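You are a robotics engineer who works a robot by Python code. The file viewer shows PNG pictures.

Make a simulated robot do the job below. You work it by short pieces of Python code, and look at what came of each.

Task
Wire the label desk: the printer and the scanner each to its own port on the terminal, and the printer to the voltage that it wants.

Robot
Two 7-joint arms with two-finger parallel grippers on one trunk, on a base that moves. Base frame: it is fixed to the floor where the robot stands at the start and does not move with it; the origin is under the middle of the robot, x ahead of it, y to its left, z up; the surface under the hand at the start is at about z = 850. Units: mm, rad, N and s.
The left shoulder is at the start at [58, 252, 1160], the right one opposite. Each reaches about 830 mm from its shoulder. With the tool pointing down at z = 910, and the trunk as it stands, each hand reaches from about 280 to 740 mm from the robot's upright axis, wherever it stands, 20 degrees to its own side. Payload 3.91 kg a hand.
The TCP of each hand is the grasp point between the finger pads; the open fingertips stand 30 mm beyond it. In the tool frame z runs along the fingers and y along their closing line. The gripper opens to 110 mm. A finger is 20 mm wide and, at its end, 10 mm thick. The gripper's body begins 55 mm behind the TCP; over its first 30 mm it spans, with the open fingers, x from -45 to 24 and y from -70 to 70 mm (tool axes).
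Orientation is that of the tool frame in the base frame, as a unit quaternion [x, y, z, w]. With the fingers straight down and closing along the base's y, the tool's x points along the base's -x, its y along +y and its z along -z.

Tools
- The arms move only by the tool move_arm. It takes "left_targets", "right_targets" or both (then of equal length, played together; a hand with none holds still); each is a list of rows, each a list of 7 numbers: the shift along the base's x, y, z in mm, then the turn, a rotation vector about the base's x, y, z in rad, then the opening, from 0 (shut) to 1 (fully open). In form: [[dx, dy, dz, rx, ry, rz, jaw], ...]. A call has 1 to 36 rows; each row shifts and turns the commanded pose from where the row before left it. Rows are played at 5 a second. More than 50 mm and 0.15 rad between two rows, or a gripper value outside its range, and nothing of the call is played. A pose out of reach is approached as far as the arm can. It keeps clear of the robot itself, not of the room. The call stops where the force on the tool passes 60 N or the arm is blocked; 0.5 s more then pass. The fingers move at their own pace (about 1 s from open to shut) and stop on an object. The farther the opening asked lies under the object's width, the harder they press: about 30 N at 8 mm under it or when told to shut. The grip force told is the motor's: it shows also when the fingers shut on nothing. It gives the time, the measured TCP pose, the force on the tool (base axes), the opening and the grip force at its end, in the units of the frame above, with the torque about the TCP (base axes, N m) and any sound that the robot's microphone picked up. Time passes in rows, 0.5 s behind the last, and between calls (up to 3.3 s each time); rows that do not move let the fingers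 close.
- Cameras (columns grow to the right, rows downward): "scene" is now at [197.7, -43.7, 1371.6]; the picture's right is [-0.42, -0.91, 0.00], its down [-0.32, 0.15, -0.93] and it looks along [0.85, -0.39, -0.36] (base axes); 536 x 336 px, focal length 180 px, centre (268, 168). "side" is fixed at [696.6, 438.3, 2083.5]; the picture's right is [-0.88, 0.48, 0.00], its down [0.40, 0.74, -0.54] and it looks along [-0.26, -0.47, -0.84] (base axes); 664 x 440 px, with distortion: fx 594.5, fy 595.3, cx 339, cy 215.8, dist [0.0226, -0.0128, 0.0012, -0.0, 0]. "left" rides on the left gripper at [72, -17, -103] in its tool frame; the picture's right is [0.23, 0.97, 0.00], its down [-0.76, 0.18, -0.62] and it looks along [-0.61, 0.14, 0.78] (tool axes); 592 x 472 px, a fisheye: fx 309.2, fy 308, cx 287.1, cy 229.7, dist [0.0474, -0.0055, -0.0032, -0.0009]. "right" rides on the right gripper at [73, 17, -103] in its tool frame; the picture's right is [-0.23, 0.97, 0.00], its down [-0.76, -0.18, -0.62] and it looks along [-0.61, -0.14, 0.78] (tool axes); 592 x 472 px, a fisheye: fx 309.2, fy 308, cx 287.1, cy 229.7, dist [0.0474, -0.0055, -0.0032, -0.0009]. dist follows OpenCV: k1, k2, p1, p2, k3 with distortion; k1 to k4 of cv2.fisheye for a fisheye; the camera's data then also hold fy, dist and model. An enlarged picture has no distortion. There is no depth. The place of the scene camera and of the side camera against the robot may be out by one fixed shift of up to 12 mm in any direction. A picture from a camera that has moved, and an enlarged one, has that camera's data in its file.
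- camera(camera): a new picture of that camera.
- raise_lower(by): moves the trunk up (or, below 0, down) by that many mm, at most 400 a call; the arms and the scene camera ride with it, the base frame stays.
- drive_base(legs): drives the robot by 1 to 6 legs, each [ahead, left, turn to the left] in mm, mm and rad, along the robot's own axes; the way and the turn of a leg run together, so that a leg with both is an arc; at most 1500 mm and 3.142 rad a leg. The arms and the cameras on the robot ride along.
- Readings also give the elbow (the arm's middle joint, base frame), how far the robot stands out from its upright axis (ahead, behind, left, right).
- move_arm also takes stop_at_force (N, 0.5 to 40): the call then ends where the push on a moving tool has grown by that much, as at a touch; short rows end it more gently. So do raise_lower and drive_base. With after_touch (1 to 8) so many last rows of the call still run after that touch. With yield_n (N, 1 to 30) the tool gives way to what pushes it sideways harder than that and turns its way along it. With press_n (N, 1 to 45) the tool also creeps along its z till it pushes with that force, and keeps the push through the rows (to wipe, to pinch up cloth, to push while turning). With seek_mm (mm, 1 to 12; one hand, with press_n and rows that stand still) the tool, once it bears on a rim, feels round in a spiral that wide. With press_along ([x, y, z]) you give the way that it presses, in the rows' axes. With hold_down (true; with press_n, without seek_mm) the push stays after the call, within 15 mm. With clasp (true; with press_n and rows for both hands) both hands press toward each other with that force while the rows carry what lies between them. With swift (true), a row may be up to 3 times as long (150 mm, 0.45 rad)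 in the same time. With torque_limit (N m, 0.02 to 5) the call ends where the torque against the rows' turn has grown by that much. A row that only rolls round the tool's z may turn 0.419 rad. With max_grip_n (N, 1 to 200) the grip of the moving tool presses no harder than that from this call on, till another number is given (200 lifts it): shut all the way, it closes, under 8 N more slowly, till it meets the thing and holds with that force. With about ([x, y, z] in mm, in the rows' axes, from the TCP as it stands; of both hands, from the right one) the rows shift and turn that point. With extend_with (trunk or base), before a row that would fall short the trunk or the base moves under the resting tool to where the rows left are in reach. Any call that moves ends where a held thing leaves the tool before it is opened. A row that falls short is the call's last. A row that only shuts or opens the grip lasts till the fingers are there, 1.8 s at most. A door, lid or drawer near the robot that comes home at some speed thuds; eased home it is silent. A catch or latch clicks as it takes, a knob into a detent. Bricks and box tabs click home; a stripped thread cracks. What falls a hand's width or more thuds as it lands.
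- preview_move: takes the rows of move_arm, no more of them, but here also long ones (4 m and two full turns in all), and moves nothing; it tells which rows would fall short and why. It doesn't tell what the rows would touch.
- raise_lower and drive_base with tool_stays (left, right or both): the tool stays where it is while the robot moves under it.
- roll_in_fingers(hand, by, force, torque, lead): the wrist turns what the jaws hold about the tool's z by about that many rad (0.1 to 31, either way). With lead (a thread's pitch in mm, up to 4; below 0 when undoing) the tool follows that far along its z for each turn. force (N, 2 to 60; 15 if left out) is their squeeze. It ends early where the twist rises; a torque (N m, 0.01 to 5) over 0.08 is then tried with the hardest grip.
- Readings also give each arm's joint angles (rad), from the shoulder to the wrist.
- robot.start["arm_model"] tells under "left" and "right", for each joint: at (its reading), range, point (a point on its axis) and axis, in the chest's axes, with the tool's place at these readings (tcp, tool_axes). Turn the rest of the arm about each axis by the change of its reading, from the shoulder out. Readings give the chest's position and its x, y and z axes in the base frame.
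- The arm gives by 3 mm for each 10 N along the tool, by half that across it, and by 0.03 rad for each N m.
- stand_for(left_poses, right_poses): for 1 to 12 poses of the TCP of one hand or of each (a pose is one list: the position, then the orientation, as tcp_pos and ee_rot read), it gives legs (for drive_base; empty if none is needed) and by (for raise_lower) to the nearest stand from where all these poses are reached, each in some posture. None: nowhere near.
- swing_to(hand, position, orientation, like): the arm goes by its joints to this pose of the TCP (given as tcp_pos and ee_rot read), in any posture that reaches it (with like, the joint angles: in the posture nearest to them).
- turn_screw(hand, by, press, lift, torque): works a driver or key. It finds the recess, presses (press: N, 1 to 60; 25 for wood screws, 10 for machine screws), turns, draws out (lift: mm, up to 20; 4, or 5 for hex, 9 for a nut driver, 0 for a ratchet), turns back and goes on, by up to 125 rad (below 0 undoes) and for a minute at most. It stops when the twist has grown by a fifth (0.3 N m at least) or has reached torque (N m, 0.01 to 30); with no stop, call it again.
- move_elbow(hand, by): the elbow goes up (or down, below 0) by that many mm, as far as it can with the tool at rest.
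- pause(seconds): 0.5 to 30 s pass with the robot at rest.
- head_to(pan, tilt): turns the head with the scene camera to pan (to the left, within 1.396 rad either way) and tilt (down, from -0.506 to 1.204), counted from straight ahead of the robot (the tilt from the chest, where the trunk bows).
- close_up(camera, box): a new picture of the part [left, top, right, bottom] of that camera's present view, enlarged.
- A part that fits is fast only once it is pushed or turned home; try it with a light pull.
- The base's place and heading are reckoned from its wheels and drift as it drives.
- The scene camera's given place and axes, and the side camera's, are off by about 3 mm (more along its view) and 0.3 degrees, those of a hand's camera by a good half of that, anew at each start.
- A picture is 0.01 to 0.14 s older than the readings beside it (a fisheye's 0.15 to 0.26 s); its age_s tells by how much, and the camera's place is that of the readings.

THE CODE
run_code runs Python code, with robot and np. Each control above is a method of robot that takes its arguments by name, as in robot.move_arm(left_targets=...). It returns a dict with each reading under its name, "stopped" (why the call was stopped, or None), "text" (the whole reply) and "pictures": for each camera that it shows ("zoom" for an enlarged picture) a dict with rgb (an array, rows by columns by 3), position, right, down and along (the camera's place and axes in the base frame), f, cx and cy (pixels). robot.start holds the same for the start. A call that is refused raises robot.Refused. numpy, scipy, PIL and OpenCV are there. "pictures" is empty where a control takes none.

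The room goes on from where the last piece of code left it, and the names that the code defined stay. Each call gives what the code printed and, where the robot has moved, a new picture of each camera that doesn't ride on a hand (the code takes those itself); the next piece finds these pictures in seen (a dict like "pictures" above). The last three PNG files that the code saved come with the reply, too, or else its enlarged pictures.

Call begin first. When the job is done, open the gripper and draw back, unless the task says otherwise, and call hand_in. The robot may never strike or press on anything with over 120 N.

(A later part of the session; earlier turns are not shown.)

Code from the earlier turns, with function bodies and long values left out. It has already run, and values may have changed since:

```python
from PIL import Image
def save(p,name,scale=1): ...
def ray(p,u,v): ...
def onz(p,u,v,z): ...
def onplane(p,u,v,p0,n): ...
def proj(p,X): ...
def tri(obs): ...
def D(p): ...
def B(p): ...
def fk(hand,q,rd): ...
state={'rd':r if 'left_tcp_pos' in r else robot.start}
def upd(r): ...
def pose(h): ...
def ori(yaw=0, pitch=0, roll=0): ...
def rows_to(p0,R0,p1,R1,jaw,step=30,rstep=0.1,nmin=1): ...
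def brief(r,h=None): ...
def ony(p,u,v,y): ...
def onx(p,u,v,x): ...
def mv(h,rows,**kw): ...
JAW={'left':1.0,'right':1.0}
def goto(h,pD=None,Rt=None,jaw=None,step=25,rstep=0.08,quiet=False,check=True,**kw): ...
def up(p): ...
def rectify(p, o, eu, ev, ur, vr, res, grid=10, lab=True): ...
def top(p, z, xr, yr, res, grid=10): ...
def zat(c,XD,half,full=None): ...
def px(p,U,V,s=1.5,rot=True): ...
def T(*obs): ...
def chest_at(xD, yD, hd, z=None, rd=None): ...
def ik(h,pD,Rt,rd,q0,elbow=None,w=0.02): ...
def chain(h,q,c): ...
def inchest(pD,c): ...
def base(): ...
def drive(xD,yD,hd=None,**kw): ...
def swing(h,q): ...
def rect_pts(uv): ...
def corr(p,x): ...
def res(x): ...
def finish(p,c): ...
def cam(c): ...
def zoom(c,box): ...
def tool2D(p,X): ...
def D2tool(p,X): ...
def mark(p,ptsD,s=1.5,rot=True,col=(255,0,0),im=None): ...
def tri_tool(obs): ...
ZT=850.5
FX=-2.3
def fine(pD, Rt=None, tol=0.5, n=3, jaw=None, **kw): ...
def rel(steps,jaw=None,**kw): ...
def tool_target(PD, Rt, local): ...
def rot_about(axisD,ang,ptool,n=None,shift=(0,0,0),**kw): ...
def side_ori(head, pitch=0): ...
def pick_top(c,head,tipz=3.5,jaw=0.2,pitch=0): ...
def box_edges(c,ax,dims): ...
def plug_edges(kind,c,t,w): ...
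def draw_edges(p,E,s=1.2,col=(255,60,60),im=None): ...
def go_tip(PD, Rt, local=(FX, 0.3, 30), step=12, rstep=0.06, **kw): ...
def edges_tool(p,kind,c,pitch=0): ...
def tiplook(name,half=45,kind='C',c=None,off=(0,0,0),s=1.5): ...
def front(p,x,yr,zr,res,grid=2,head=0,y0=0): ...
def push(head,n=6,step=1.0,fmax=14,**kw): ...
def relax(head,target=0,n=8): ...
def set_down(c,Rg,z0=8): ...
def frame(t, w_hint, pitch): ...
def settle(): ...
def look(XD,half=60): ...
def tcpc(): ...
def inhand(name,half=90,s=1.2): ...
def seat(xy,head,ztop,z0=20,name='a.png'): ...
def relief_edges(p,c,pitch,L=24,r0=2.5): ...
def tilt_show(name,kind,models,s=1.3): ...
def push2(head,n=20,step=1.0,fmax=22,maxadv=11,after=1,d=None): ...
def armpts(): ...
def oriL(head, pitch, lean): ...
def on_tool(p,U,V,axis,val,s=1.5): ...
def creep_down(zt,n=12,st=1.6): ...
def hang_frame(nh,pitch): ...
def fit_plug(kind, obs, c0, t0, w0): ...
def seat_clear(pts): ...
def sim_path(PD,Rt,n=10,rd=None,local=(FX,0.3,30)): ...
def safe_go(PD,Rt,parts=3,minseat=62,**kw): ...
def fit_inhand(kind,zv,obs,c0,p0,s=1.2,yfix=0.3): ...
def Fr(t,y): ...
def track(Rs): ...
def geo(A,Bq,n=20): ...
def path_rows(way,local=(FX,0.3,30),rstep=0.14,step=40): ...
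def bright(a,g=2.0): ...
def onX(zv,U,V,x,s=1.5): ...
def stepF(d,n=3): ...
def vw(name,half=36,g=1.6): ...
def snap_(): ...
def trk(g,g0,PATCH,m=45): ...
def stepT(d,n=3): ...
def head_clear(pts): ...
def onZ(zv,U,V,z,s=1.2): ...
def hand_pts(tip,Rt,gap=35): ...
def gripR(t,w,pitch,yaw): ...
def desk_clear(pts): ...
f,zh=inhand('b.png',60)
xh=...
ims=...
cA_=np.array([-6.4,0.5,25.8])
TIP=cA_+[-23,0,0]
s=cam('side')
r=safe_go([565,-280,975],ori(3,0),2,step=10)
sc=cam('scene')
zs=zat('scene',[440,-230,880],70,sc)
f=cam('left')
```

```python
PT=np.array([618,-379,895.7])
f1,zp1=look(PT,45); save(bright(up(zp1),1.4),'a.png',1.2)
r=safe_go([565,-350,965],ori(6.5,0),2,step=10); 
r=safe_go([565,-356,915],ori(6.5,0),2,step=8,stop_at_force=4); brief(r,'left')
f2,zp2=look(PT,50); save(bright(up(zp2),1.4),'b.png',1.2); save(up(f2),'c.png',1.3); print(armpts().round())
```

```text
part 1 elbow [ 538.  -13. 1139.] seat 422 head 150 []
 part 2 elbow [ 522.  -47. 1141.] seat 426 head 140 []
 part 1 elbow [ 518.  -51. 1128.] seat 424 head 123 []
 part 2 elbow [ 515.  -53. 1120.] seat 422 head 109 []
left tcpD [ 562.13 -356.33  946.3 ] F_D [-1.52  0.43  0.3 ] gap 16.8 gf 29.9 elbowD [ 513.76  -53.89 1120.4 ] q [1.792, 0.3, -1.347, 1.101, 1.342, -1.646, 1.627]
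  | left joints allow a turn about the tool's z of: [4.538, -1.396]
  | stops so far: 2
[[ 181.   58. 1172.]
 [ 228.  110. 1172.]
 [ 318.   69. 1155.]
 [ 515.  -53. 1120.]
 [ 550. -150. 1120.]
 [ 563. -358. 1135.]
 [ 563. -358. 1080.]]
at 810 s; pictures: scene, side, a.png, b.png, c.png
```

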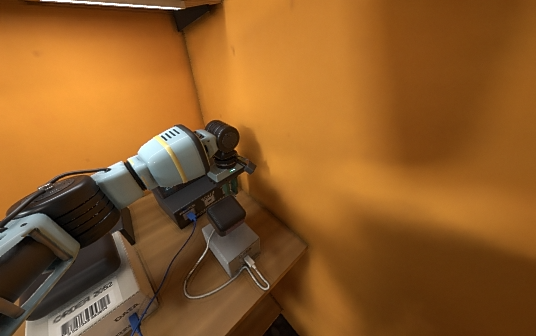

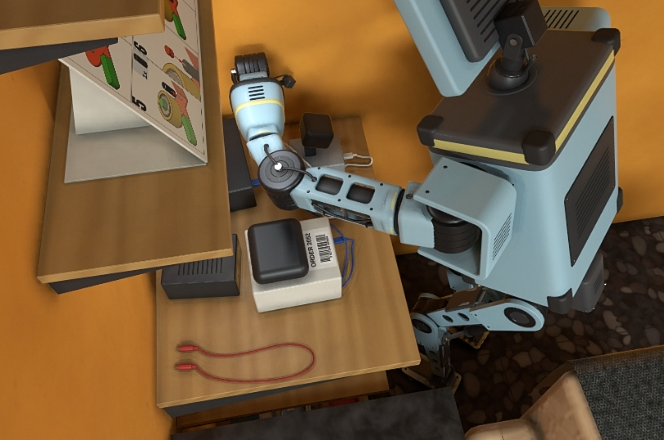

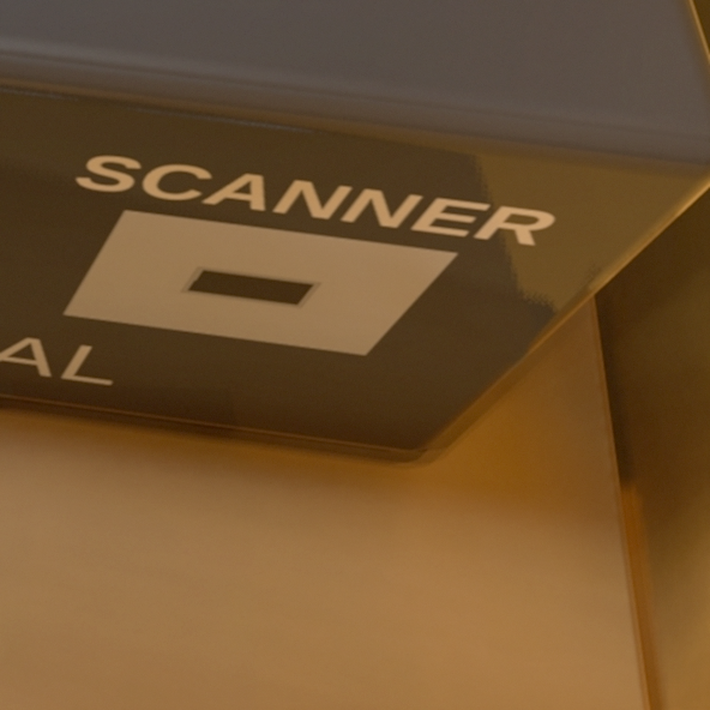

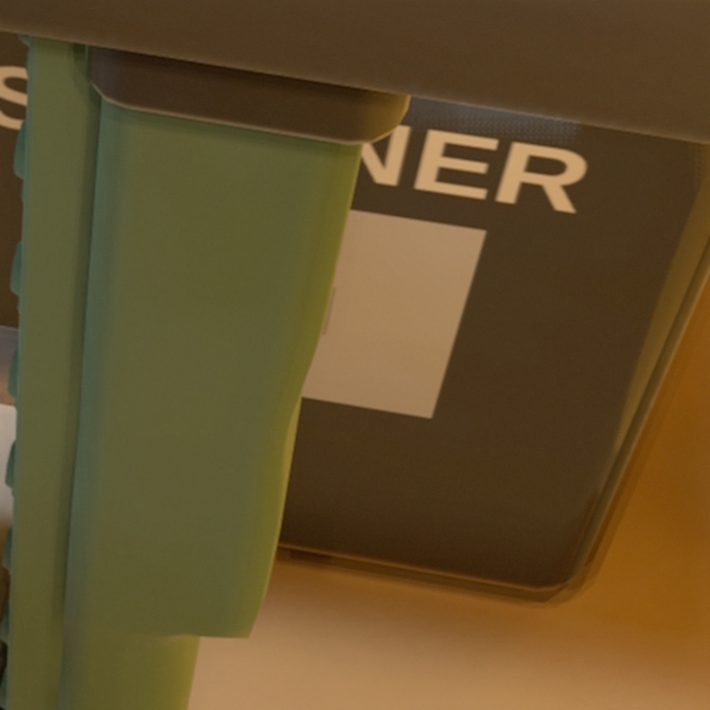

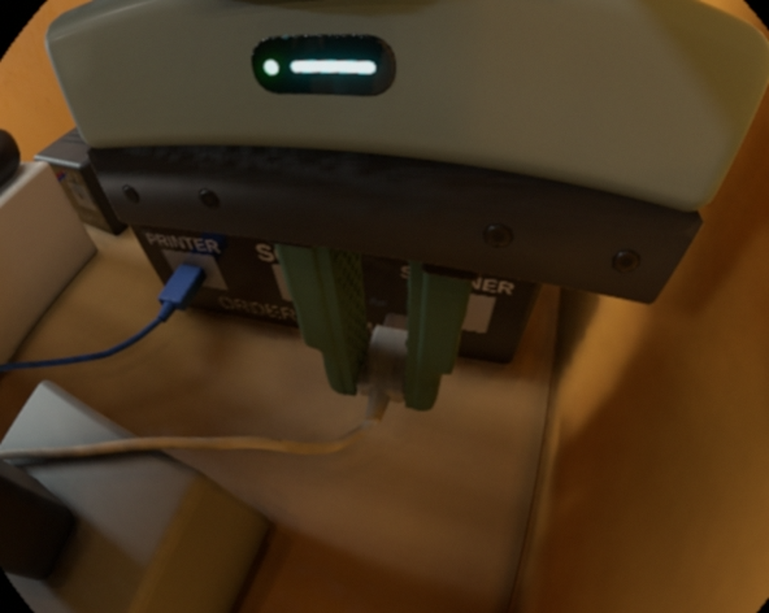

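```python
TR,_=T(px(zp1,457,253,1.2),px(zp2,486,231,1.2)); BR,e=T(px(zp1,367,354,1.2),px(zp2,432,418,1.2)); print(TR,BR,_,e)
hT=np.radians(6.5); nT=np.array([np.cos(hT),np.sin(hT),0])
def onP(zv,U,V,P0,n,s=1.2):
    o,d=ray(*px(zv,U,V,s)); o=D(o); d=D(d); return o+d*((P0-o)@n)/(d@n)
P0=(TR+BR)/2
sl=np.array([onP(zp1,U,V,P0,nT) for U,V in [(203,270),(313,284),(189,291),(299,305)]]); print(sl.round(1)); PT=sl.mean(0); print('slot',PT)
print('plate',np.array([onP(zp1,U,V,P0,nT) for U,V in [(125,210),(457,253),(64,314),(367,354)]]).round(1))
print('desk right edge',onZ(f2,556,340,ZT,1.3),onZ(f2,520,570,ZT,1.3),onZ(zp1,597,300,ZT),onZ(zp1,650,700,ZT))
print('terminal foot',onZ(zp1,20,405,ZT+1),onZ(zp1,400,460,ZT+1), onZ(f2,210,316,ZT+1,1.3),onZ(f2,500,360,ZT+1,1.3))
```

```text
[ 622.07 -388.94  912.21] [ 621.94 -389.14  884.49] [0.18, 0.18] [0.31, 0.31]
[[ 619.1 -364.   900.3]
 [ 620.6 -376.9  900.7]
 [ 619.2 -364.   894.6]
 [ 620.7 -377.2  895. ]]
slot [ 619.89 -370.53  897.64]
plate [[ 617.7 -351.4  911.8]
 [ 622.  -388.9  912.6]
 [ 617.7 -351.5  883.8]
 [ 622.  -389.2  884.9]]
desk right edge [ 656.84 -435.75  850.5 ] [ 516.4 -438.4  850.5] [ 660.37 -436.39  850.5 ] [ 601.41 -437.22  850.5 ]
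terminal foot [ 619.52 -353.55  851.5 ] [ 625.89 -406.25  851.5 ] [ 599.66 -214.16  851.5 ] [ 629.77 -402.82  851.5 ]
at 810 s; pictures: none, as the robot has not moved
```

```python
Rs=ori(6.5,0,-3)
go_tip(PT-25*nT+[0,8,2],Rs,local=TIP,step=4,stop_at_force=3)
go_tip(PT-9*nT,Rs,local=TIP,step=3,stop_at_force=3); r=rel([[0,0,0]]*3); brief(r,'left')
f=cam('left'); zq=zat('left',tool2D(f,TIP),40,f); print(tool2D(zq,TIP))
def show(zv,name,kind='A',c=None,pt=0,extra=[],g=1.5):
    im=Image.fromarray(bright(up(zv),g)).resize((888,888),Image.LANCZOS); draw_edges(zv,edges_tool(zv,kind,cA_ if c is None else c,pt)+extra,1.5,im=im).save(name)
show(zq,'a.png',extra=[(sl[0],sl[1]),(sl[1],sl[3]),(sl[3],sl[2]),(sl[2],sl[0])]); save(bright(up(zq),1.5),'b.png',1.5)
```

```text
left tcpD [ 580.6  -372.94  923.6 ] F_D [-0.    0.32  0.2 ] gap 16.8 gf 30.6 elbowD [ 507.66  -62.32 1109.5 ] q [1.765, 0.265, -1.339, 0.993, 1.299, -1.55, 1.553]
  | left joints allow a turn about the tool's z of: [4.538, -1.396]
  | stops so far: 2
[ 609.04 -370.99  898.32]
at 814 s; pictures: scene, side, a.png, b.png
```

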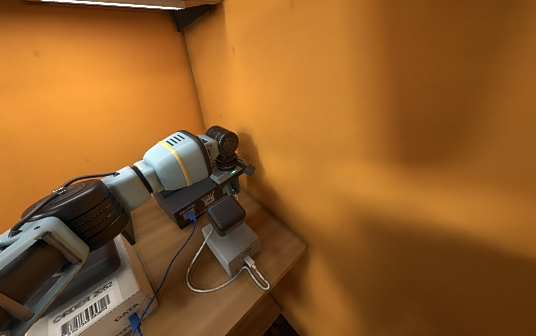

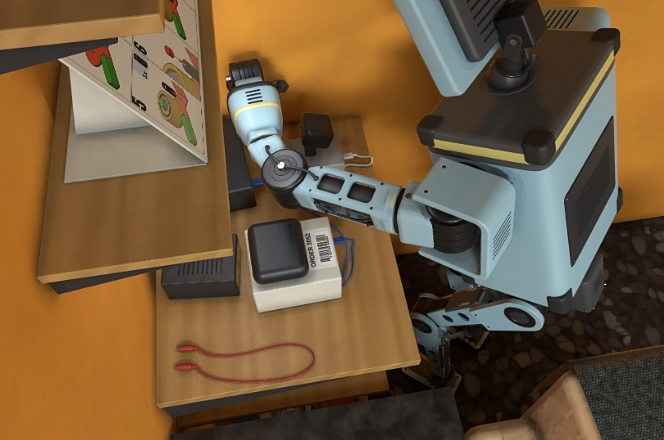

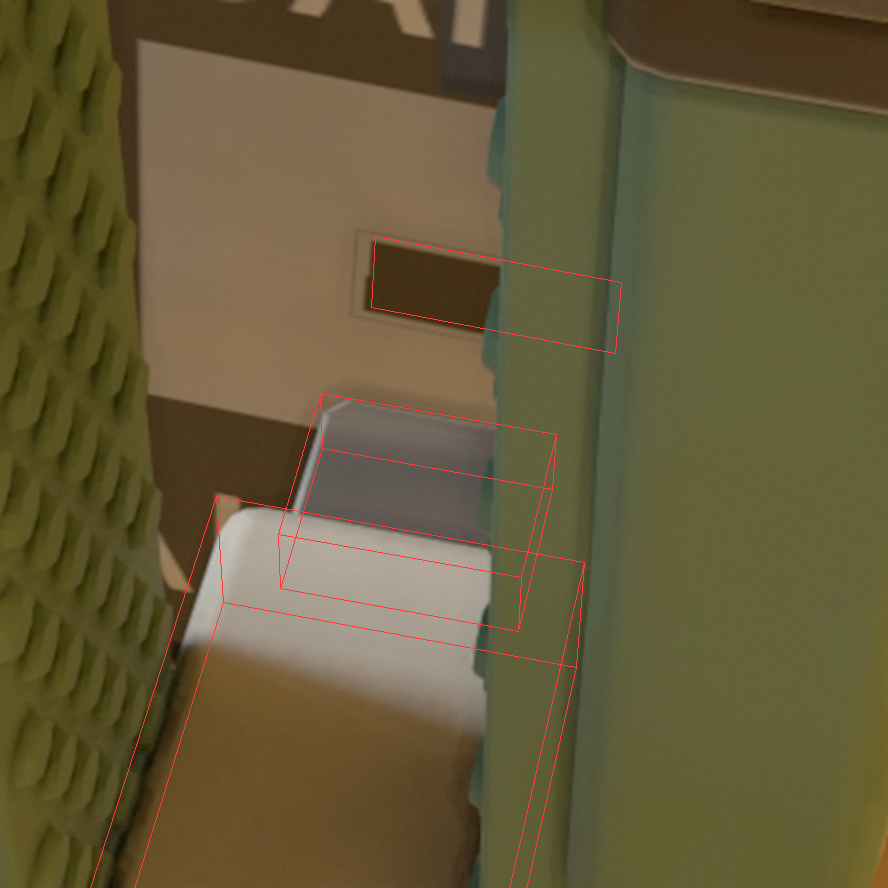

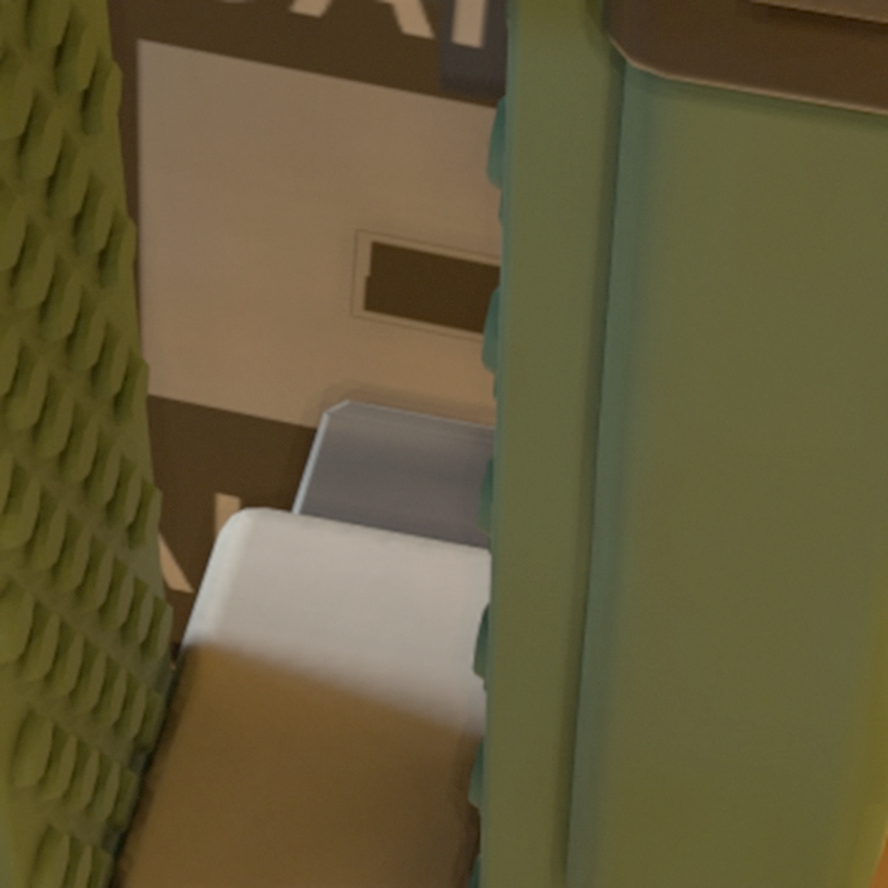

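```python
rel([list(nT*2+np.array([0,-0.25,-0.45]))]*2+[[0,0,0]])
r=rel([list(nT*0.8)]*20,stop_at_force=3); print(r['stopped']); r=rel([[0,0,0]]*3); f=cam('left'); print(tool2D(f,TIP),(tool2D(f,TIP)-PT)@nT,D(r['left_mean force']))
zq=zat('left',tool2D(f,TIP),40,f); save(bright(up(zq),1.5),'b.png',1.5)
```

```text
stopped in row 13 (left hand): the force on the tool changed by as much as was asked; the commanded pose now lies on the row's line, as far along as the tool got
[ 621.97 -371.31  899.12] 1.9732905733107449 [-1.12 -0.28  0.34]
at 818 s; pictures: scene, side, b.png
```

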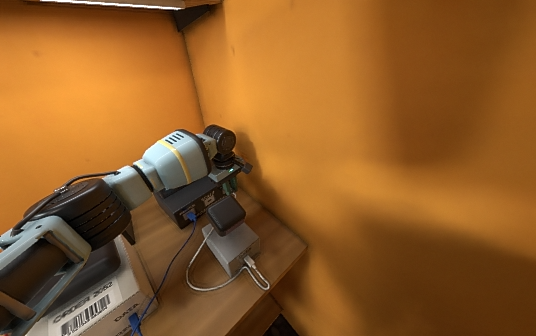

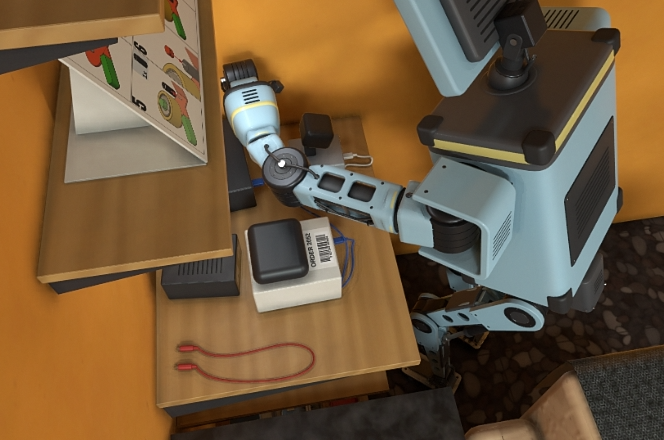

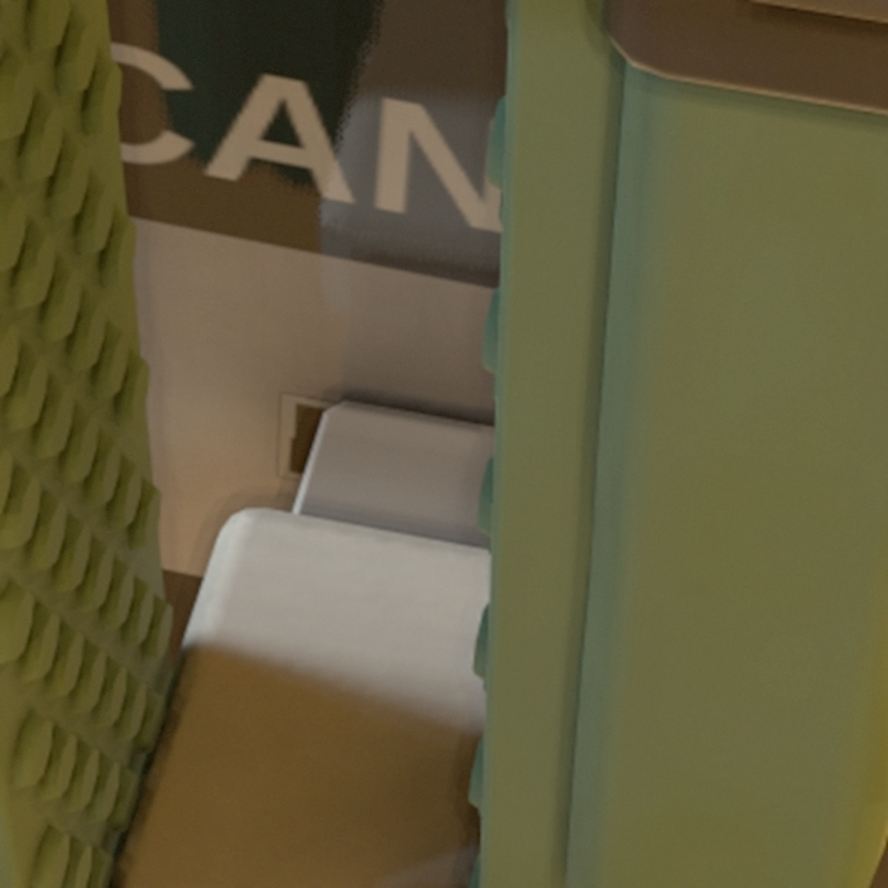

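```python
rel([list(-nT*1.5)]*2); rel([[0,0.45,-0.85]]*2+[[0,0,0]])
r=rel([list(nT*0.7)]*16,stop_at_force=3); print(r['stopped']); r=rel([[0,0,0]]*3); f=cam('left'); print(tool2D(f,TIP),(tool2D(f,TIP)-PT)@nT,D(r['left_mean force']))
zq=zat('left',tool2D(f,TIP),40,f); save(bright(up(zq),1.5),'b.png',1.5)
```

```text
stopped in row 6 (left hand): the force on the tool changed by as much as was asked; the commanded pose now lies on the row's line, as far along as the tool got
[ 622.14 -369.07  894.87] 2.395958126930172 [-0.03  0.41 -0.44]
at 822 s; pictures: scene, side, b.png
```

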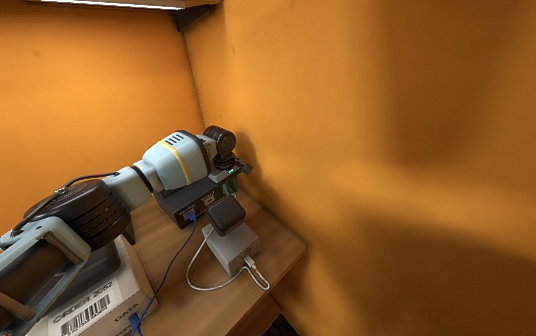

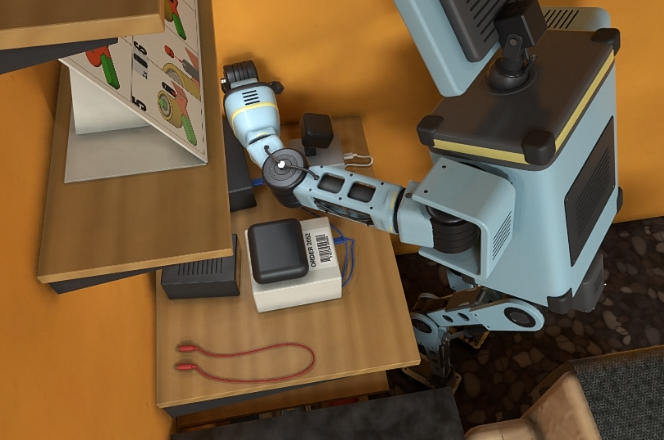

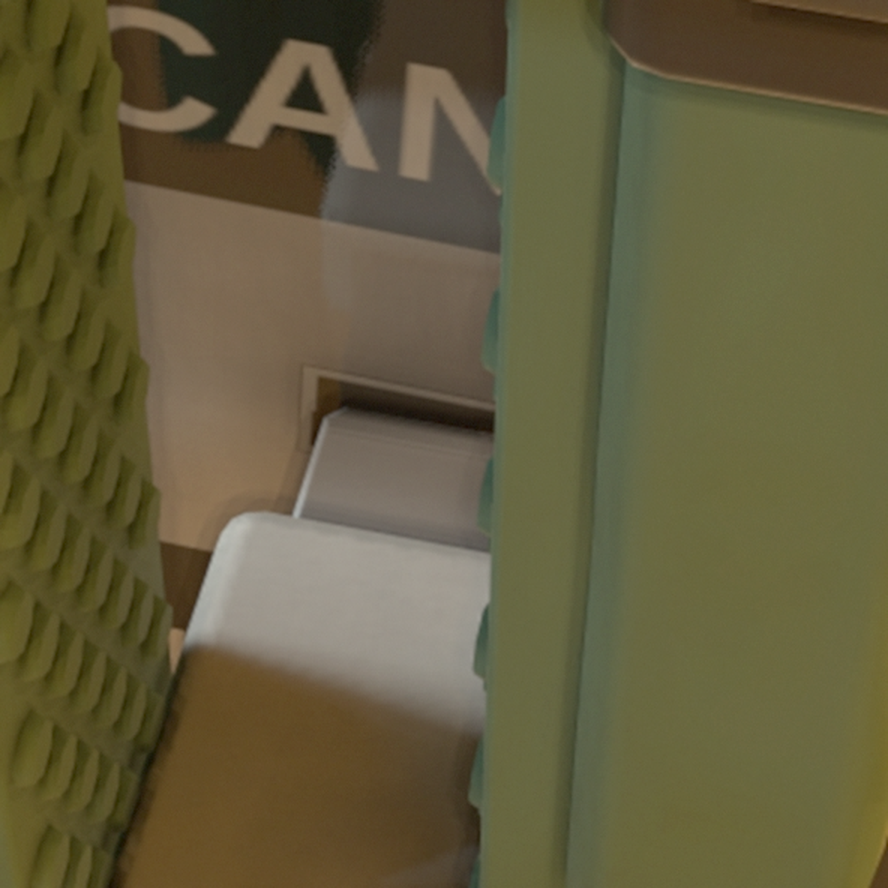

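```python
f=cam('left'); u_,v_=proj(f,B(tool2D(f,TIP)))[0]; BOX=[round(u_)-40,round(v_)-40,round(u_)+40,round(v_)+40]
z0,g0=snap_(); PATCH={'A':(145,15,300,125),'plug':(130,335,300,400)}
F,t,ex,z=stepT(-nT*0.6+[0,-0.2,0.7])
for i in range(5):
    if t['A'][1]>8+6*0.6: break
    F,t,ex,z=stepT([0,0,0.5])
save(bright(up(z),1.5),'b.png',1.5)
```

```text
[-0.6 -0.3  0.7] F [-0.1  0.4  0.2] x [ 622.1 -369.1  894.9] {'A': (-3.7, 1.9, 0.98), 'plug': (-0.0, -0.1, 1.0)} []
[0.  0.  0.5] F [-0.2 -0.   0.1] x [ 622.1 -369.1  894.9] {'A': (-2.9, 2.0, 0.99), 'plug': (-0.0, -0.0, 1.0)} []
[0.  0.  0.5] F [-0.1  0.3  0. ] x [ 622.1 -369.1  894.9] {'A': (-2.5, 12.9, 0.97), 'plug': (-0.1, 0.1, 0.98)} []
at 826 s; pictures: scene, side, b.png
```

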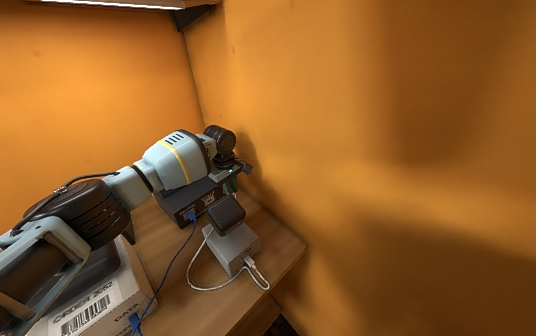

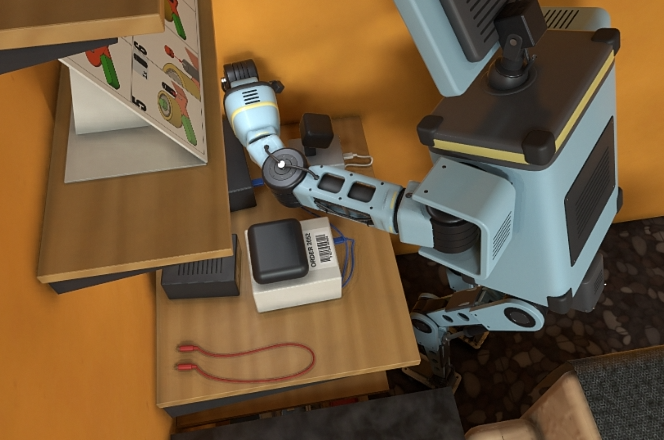

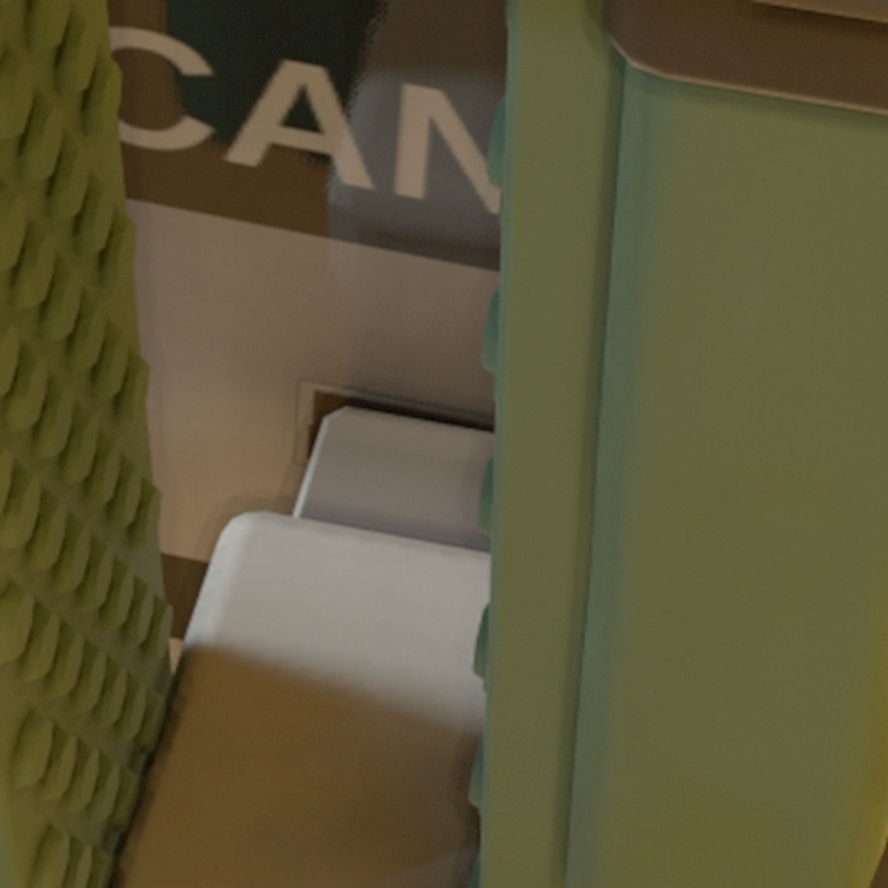

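```python
def push3(nv,n=16,step=1.0,fmax=16,fz=0,after=1):
    F=np.zeros(3); left=None; lat=np.array([-nv[1],nv[0],0]); adv=0
    for i in range(n):
        fl=F@lat; fzz=F[2]-fz
        d=nv*step+lat*(np.clip(fl*0.2,-.4,.4) if abs(fl)>1.5 else 0)+np.array([0,0,np.clip(fzz*0.2,-.4,.4) if abs(fzz)>1.5 else 0])
        F,t,ex,z=stepT(d)
        if any('snap' in l or 'click' in l for l in ex) and left is None: left=after
        if left is not None:
            if left==0: return True,z
            left-=1
        if -F@nv>fmax or any('stopped' in l for l in ex): break
    return left is not None,z
PATCH={'A':(145,15,300,125),'plug':(130,345,300,420)}
_trk=trk
def trk(g,g0,P,m=100): return _trk(g,g0,P,m)
ok,z=push3(nT,n=16); print(ok); save(bright(up(z),1.5),'b.png',1.5)
```

```text
[1.  0.1 0. ] F [-0.2 -0.1  0.4] x [ 622.1 -369.1  894.9] {'A': (-10.3, 22.8, 0.98), 'plug': (-0.0, 0.1, 0.95)} []
[1.  0.1 0. ] F [-1.7 -0.2 -0. ] x [ 622.1 -369.1  894.9] {'A': (-4.7, 27.6, 0.97), 'plug': (-0.1, 0.2, 0.95)} []
[1.  0.1 0. ] F [-1.9 -0.1 -1. ] x [ 622.1 -369.1  894.9] {'A': (-4.8, 24.1, 0.99), 'plug': (0.0, 4.6, 0.95)} []
[1.  0.1 0. ] F [-2.6  0.  -0.4] x [ 622.1 -369.1  894.9] {'A': (-6.6, 29.1, 0.99), 'plug': (-0.0, 4.6, 0.95)} []
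[1.  0.1 0. ] F [-5.5  0.7 -2.7] x [ 622.1 -369.1  894.9] {'A': (-11.0, 38.2, 0.98), 'plug': (-0.2, 4.6, 0.93)} []
[ 1.   0.1 -0.4] F [-5.6  1.3 -1.9] x [ 622.1 -369.1  894.9] {'A': (-10.9, 39.1, 0.98), 'plug': (-0.2, 4.7, 0.93)} []
[ 0.9  0.5 -0.4] F [-6.7  0.1 -1.1] x [ 622.1 -369.1  894.9] {'A': (-11.2, 41.9, 0.97), 'plug': (-0.2, 4.7, 0.93)} []
[1.  0.1 0. ] F [-8.1  1.5 -0.4] x [ 622.1 -369.1  894.9] {'A': (-12.6, 44.3, 0.97), 'plug': (-0.3, 4.7, 0.92)} []
[0.9 0.5 0. ] F [-9.1  0.5 -0.7] x [ 622.1 -369.1  894.9] {'A': (-12.1, 48.4, 0.96), 'plug': (-0.3, 4.7, 0.92)} []
[1.  0.1 0. ] F [-8.9  0.4 -1.1] x [ 622.1 -369.1  894.9] {'A': (-12.2, 53.8, 0.95), 'plug': (-0.3, 4.8, 0.91)} []
[1.  0.1 0. ] F [-11.2   0.7  -0.6] x [ 622.1 -369.1  894.9] {'A': (-14.7, 61.1, 0.94), 'plug': (-0.3, 4.8, 0.89)} []
[0.9 0.5 0. ] F [-12.1  -0.2  -0.6] x [ 622.1 -369.1  894.9] {'A': (-15.8, 66.5, 0.93), 'plug': (-0.3, 4.9, 0.88)} []
[1.  0.1 0. ] F [-12.4  -0.6  -1. ] x [ 622.1 -369.1  894.9] {'A': (-16.8, 70.6, 0.93), 'plug': (-0.3, 5.0, 0.86)} []
[1.  0.1 0. ] F [-11.4   0.4  -0.7] x [ 622.1 -369.1  894.9] {'A': (-23.1, 86.1, 0.92), 'plug': (-3.0, 12.0, 0.78)} []
[1.  0.4 0. ] F [-11.1  -0.4  -1. ] x [ 622.1 -369.1  894.9] {'A': (-26.3, 98.8, 0.92), 'plug': (-0.3, 4.7, 0.73)} ['heard: snap']
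[1.  0.1 0. ] F [-12.3  -0.3  -1.1] x [ 622.1 -369.1  894.9] {'A': (-29.1, 100.0, 0.69), 'plug': (-0.7, 6.0, 0.69)} []
True
at 843 s; pictures: scene, side, b.png
```

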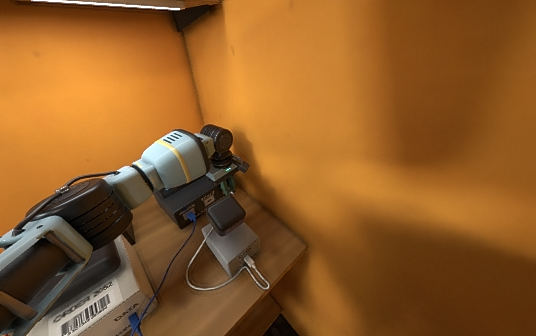

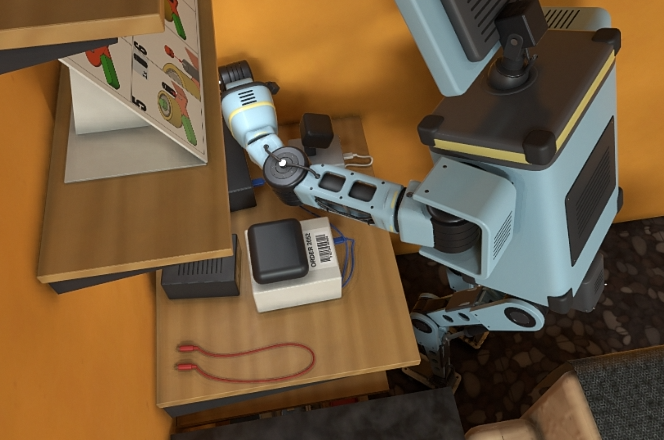

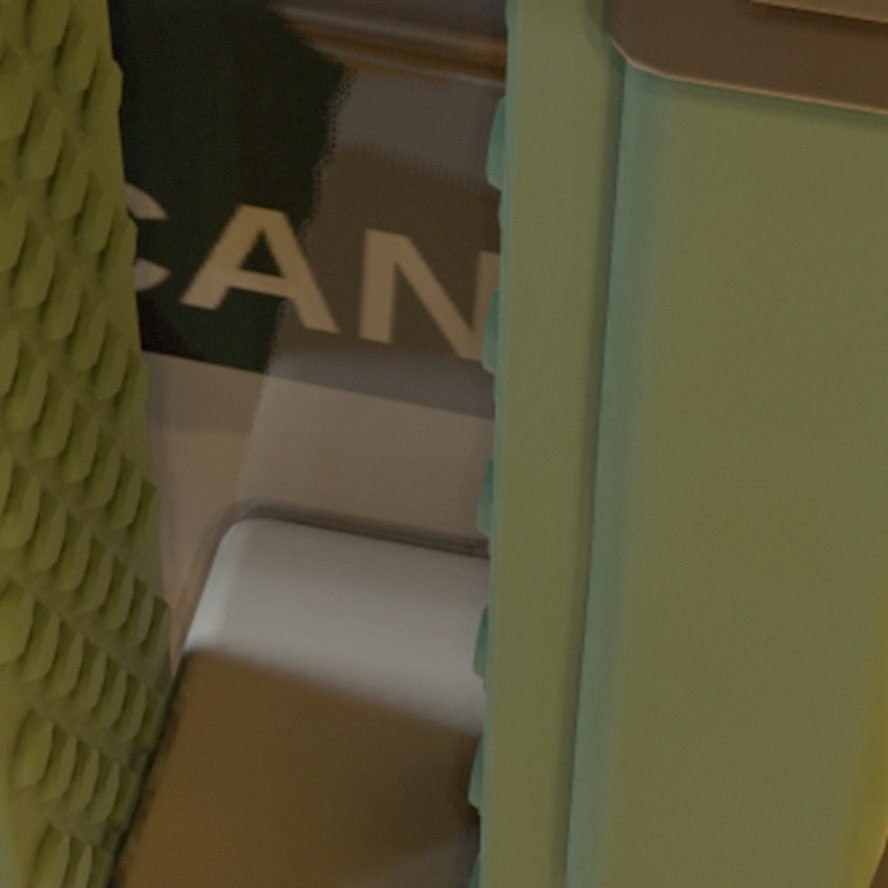

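```python
z0,g0=snap_(); PATCH={'A':(120,125,275,235),'plug':(130,345,300,420)}
def pulltest(nv,target=3.5):
    r=rel([[0,0,0]]*3); F=D(r['left_mean force']); lat=np.array([-nv[1],nv[0],0])
    for i in range(10):
        F,t,ex,z=stepT(nv*np.clip((F@nv-target-0.5)*0.4,-2,2)+lat*np.clip((F@lat)*0.2,-.5,.5)+np.array([0,0,np.clip(F[2]*0.2,-.5,.5)]))
        if F@nv>target-0.5 or ex: break
    for i in range(4):
        if np.linalg.norm(F)<1.8: break
        F,t,ex,z=stepT(np.clip(F*0.35,-1.2,1.2))
    return z
z=pulltest(nT)
rel([[0,0,0]],jaw=0.22); r=rel([[0,0,0]],jaw=0.27); brief(r,'left')
r=rel([[-0.5,0.3,6]]*5,stop_at_force=4); r=rel([[-3,4,8]]*6); brief(r,'left')
f,z=look(PT-15*nT,55); save(bright(up(z),1.4),'a.png',1.2); save(up(f),'b.png',1.3)
```

```text
[-2.  -0.1 -0.2] F [-7.8 -1.3 -1.3] x [ 622.1 -369.1  894.9] {'A': (1.2, -1.3, 1.0), 'plug': (0.1, 0.1, 1.0)} []
[-2.  -0.3 -0.3] F [-3.3 -4.3 -1.1] x [ 622.1 -369.1  894.9] {'A': (2.8, -2.5, 0.99), 'plug': (0.3, 0.1, 1.0)} []
[-1.9 -0.7 -0.2] F [-2.  -1.7  1.2] x [ 622.1 -369.1  894.9] {'A': (2.5, -4.0, 0.99), 'plug': (0.3, 0.0, 1.0)} []
[-2.  -0.5  0.2] F [ 1.9 -1.8  2.5] x [ 622.1 -369.1  894.9] {'A': (3.0, -5.7, 0.99), 'plug': (0.3, -0.0, 0.99)} []
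[-0.9 -0.5  0.5] F [ 3.2 -0.7  0.4] x [ 622.1 -369.1  894.9] {'A': (2.3, -5.8, 0.99), 'plug': (0.3, -0.1, 0.99)} []
[ 1.1 -0.2  0.1] F [1.3 0.1 0.7] x [ 622.1 -369.1  894.9] {'A': (1.9, -5.0, 0.99), 'plug': (0.2, -0.1, 1.0)} []
left tcpD [ 600.93 -371.79  921.7 ] F_D [-0.47 -0.16 -0.2 ] gap 30.1 gf 0.0 elbowD [ 501.9   -65.88 1108.6 ] q [1.765, 0.248, -1.319, 0.901, 1.286, -1.545, 1.477]
  | left joints allow a turn about the tool's z of: [4.363, -1.571]
  | stops so far: 2
left tcpD [ 578.68 -346.01  999.  ] F_D [-1.26 -0.33 -0.3 ] gap 30.1 gf 0.0 elbowD [ 528.91  -34.86 1143.3 ] q [1.852, 0.37, -1.285, 1.176, 1.358, -1.693, 1.623]
  | left joints allow a turn about the tool's z of: [4.538, -1.396]
  | stops so far: 2
at 855 s; pictures: scene, side, a.png, b.png
```

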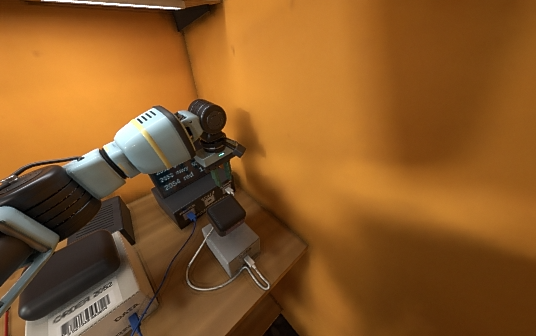

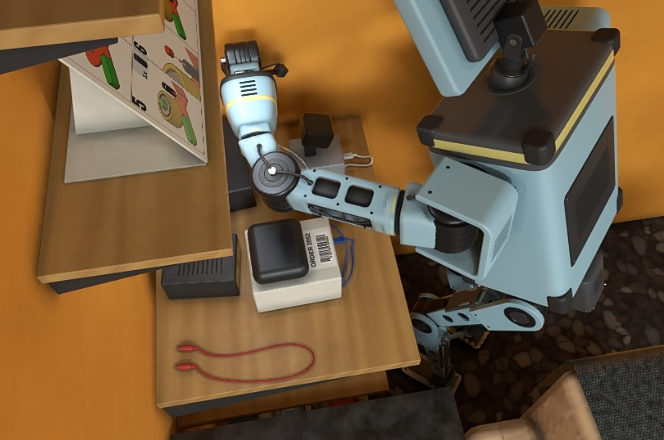

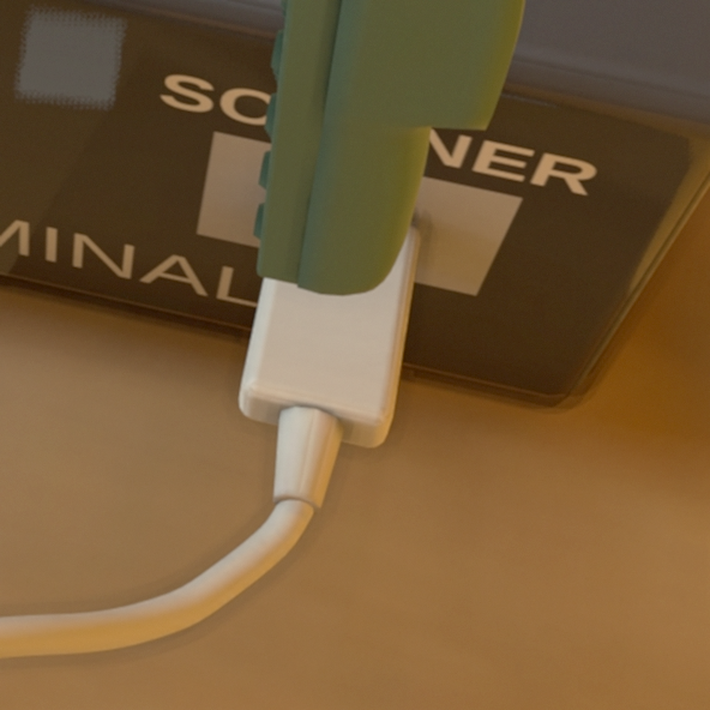

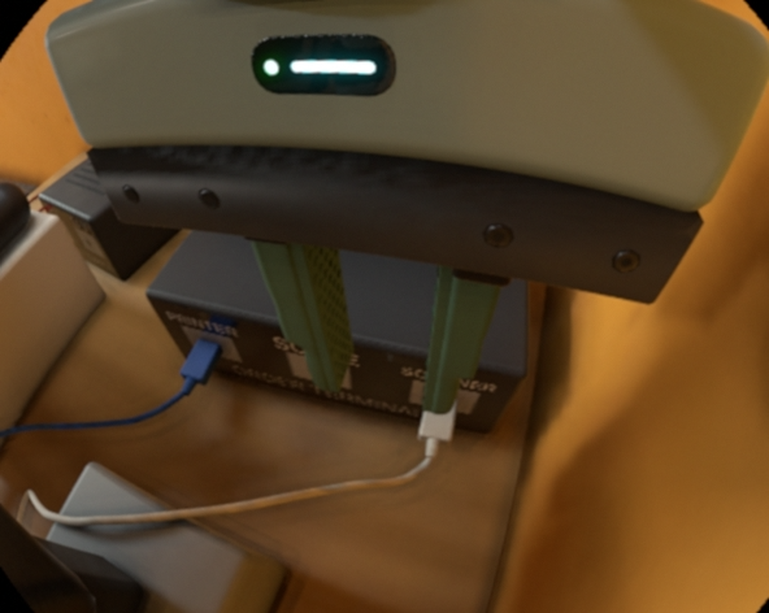

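```python
safe_go([570,-300,1020],ori(10,0),1,step=15)
r=safe_go([590,-140,1010],ori(45,0),3,step=15); brief(r,'left')
fa,za=look([641,-35,896],60); save(bright(up(za),1.6),'a.png',1.2); save(bright(up(fa),1.3),'b.png',1.3)
```

```text
part 1 elbow [ 543.   -1. 1170.] seat 427 head 194 []
 part 1 elbow [ 557.   53. 1160.] seat 418 head 205 []
 part 2 elbow [ 562.  102. 1157.] seat 409 head 213 []
 part 3 elbow [ 559.  156. 1153.] seat 400 head 230 []
left tcpD [ 588.   -142.31 1041.5 ] F_D [-0.16  0.16  0.7 ] gap 30.1 gf 0.0 elbowD [ 560.34  156.75 1151.  ] q [1.845, 0.958, -1.225, 1.808, 1.555, -1.819, 2.353]
  | left joints allow a turn about the tool's z of: [5.236, -0.524]
  | stops so far: 2
at 861 s; pictures: scene, side, a.png, b.png
```

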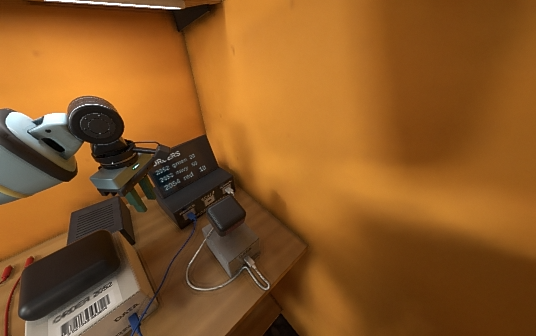

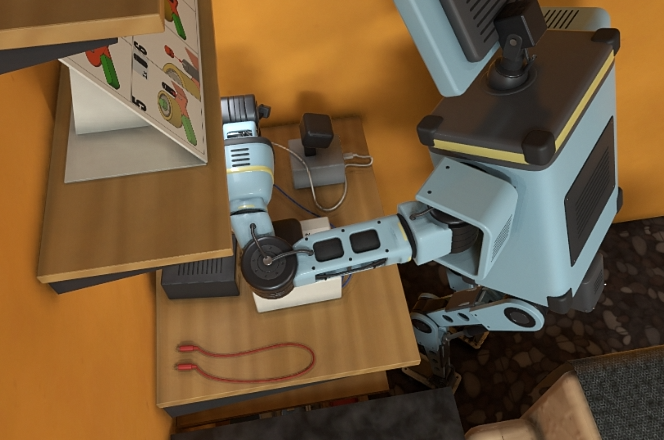

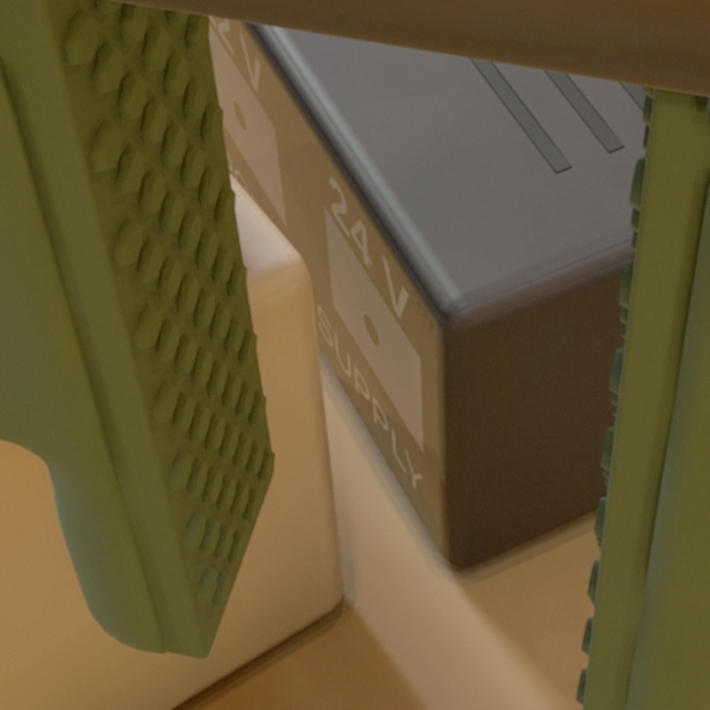

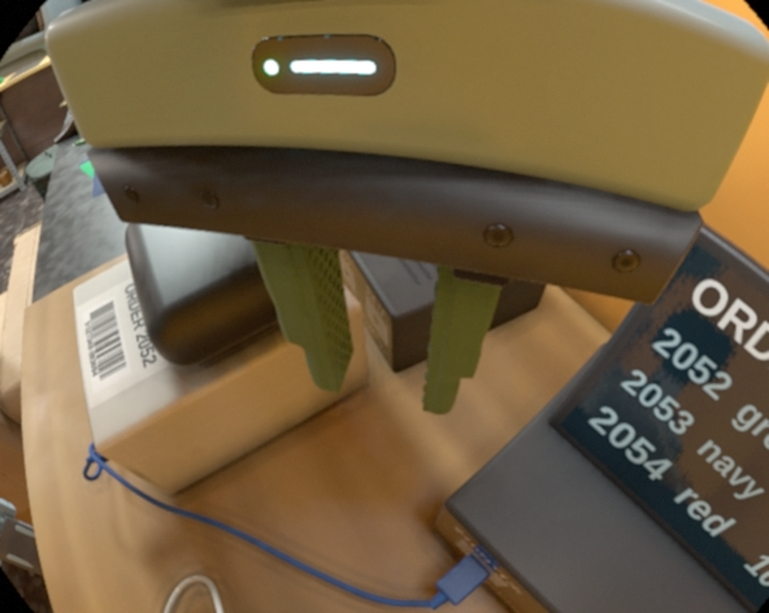

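```python
print('PS front right foot',onZ(za,458,566,ZT+1),'PS right side foot',onZ(za,590,515,ZT+1),'rear right foot',onZ(fa,543,305,ZT+1,1.3),'front foot',onZ(za,330,365,ZT+1))
print('printer rear right foot',onZ(za,342,603,ZT+1),onZ(za,180,706,ZT+1),'front right foot',onZ(fa,173,492,ZT+1,1.3))
print('terminal front-left top',onZ(fa,446,502,930,1.3),'left top rear',onZ(fa,552,420,930,1.3),onZ(fa,608,338,930,1.3))
print('wall foot',onZ(fa,560,290,ZT,1.3),onZ(fa,606,330,ZT,1.3))
Pf=onZ(za,458,566,ZT+1); hP=np.radians(-6); nP_=np.array([np.cos(hP),np.sin(hP),0])
print('24V jack',onP(za,372,329,Pf,nP_),'12V',onP(za,240,115,Pf,nP_),'top corner',onP(za,448,322,Pf,nP_))
s=cam('side'); zs=zat('side',[720,170,855],50,s); save(zs,'a.png',1.3)
```

```text
PS front right foot [646.52 -60.68 851.5 ] PS right side foot [674.5  -65.01 851.5 ] rear right foot [812.49 -78.06 851.5 ] front foot [650.03  -5.68 851.5 ]
printer rear right foot [623.71 -55.58 851.5 ] [588.26 -57.95 851.5 ] front right foot [438.47 -64.46 851.5 ]
terminal front-left top [ 600.5  -183.08  930.  ] left top rear [ 682.58 -181.2   930.  ] [ 764.33 -161.96  930.  ]
wall foot [845.31 -73.4  850.5 ] [ 847.79 -137.9   850.5 ]
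24V jack [650.31 -24.62 883.95] 12V [657.23  41.22 881.56] top corner [646.9  -57.   923.04]
at 861 s; pictures: a.png
```

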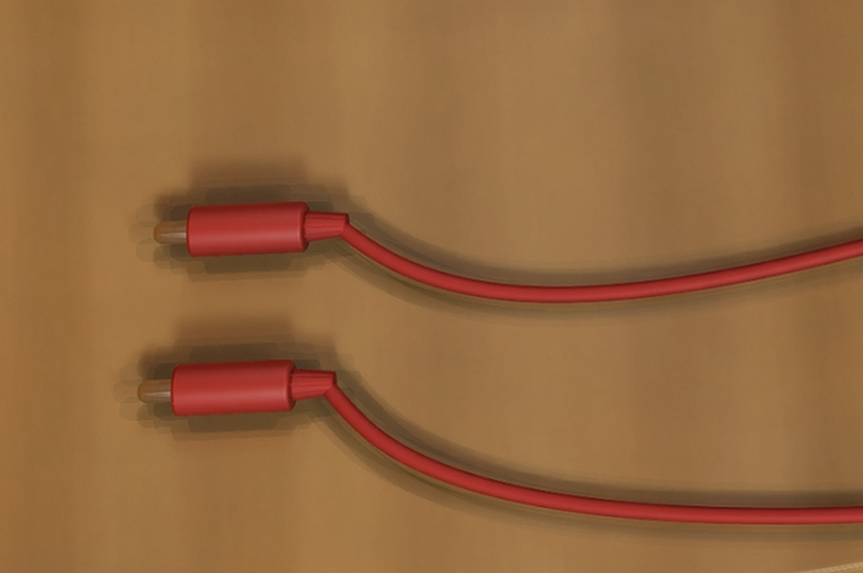

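```python
safe_go([560,-140,1045],ori(-20,0),3,step=15,rstep=0.1)
r=drive(48,-38,-22); assert not r['stopped']
print(tool2D(cam('left'),[FX,0.3,30]))
JAW['left']=0.0
r=safe_go([685,90,1000],ori(-96,0),4,step=15,rstep=0.1); brief(r,'left')
fb,zb=look([690,30,900],110); save(bright(up(fb),1.3),'b.png',1.3); save(bright(up(zb),1.3),'a.png',1.2); print(armpts().round())
```

```text
part 1 elbow [ 559.  156. 1160.] seat 402 head 235 []
 part 2 elbow [ 559.  158. 1170.] seat 404 head 240 []
 part 3 elbow [ 558.  156. 1182.] seat 407 head 245 []
base [ 50.8 -38.8 -21.8] stands [520.0, 280.0, 581.0, 336.0]
left tcpD [ 588.63   56.83 1073.6 ] F_D [ 0.58 -0.75 -0.6 ] gap 30.1 gf 0.1 elbowD [ 488.48  336.68 1182.2 ] q [1.986, 0.962, -1.304, 1.885, 1.667, -1.831, 1.319]
right tcpD [ -19.27 -263.87  362.1 ] F_D [-0.1   0.28 -0.6 ] gap 21.5 gf 0.1 elbowD [ -94.88 -264.07  853.1 ] q [-0.003, 0.045, -0.147, 0.63, -2.201, 0.054, -1.559]
  | stops so far: 2
[ 589.83   56.74 1043.77]
 part 1 elbow [ 486.  336. 1175.] seat 351 head 388 []
 part 2 elbow [ 485.  337. 1173.] seat 351 head 399 []
 part 3 elbow [ 488.  332. 1168.] seat 350 head 411 []
 part 4 elbow [ 491.  327. 1167.] seat 351 head 423 []
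left tcpD [ 684.77   91.54 1029.7 ] F_D [ 0.54 -0.34  0.3 ] gap 0.0 gf 23.3 elbowD [ 492.1   323.02 1162.3 ] q [1.922, 0.932, -1.347, 1.543, 1.532, -1.744, -0.695]
  | left joints allow a turn about the tool's z of: [2.269, -3.665]
  | stops so far: 2
[[ 167.  112. 1172.]
 [ 192.  177. 1172.]
 [ 277.  229. 1169.]
 [ 491.  327. 1167.]
 [ 569.  263. 1183.]
 [ 683.   92. 1221.]
 [ 684.   92. 1166.]]
at 873 s; pictures: scene, side, b.png, a.png
```

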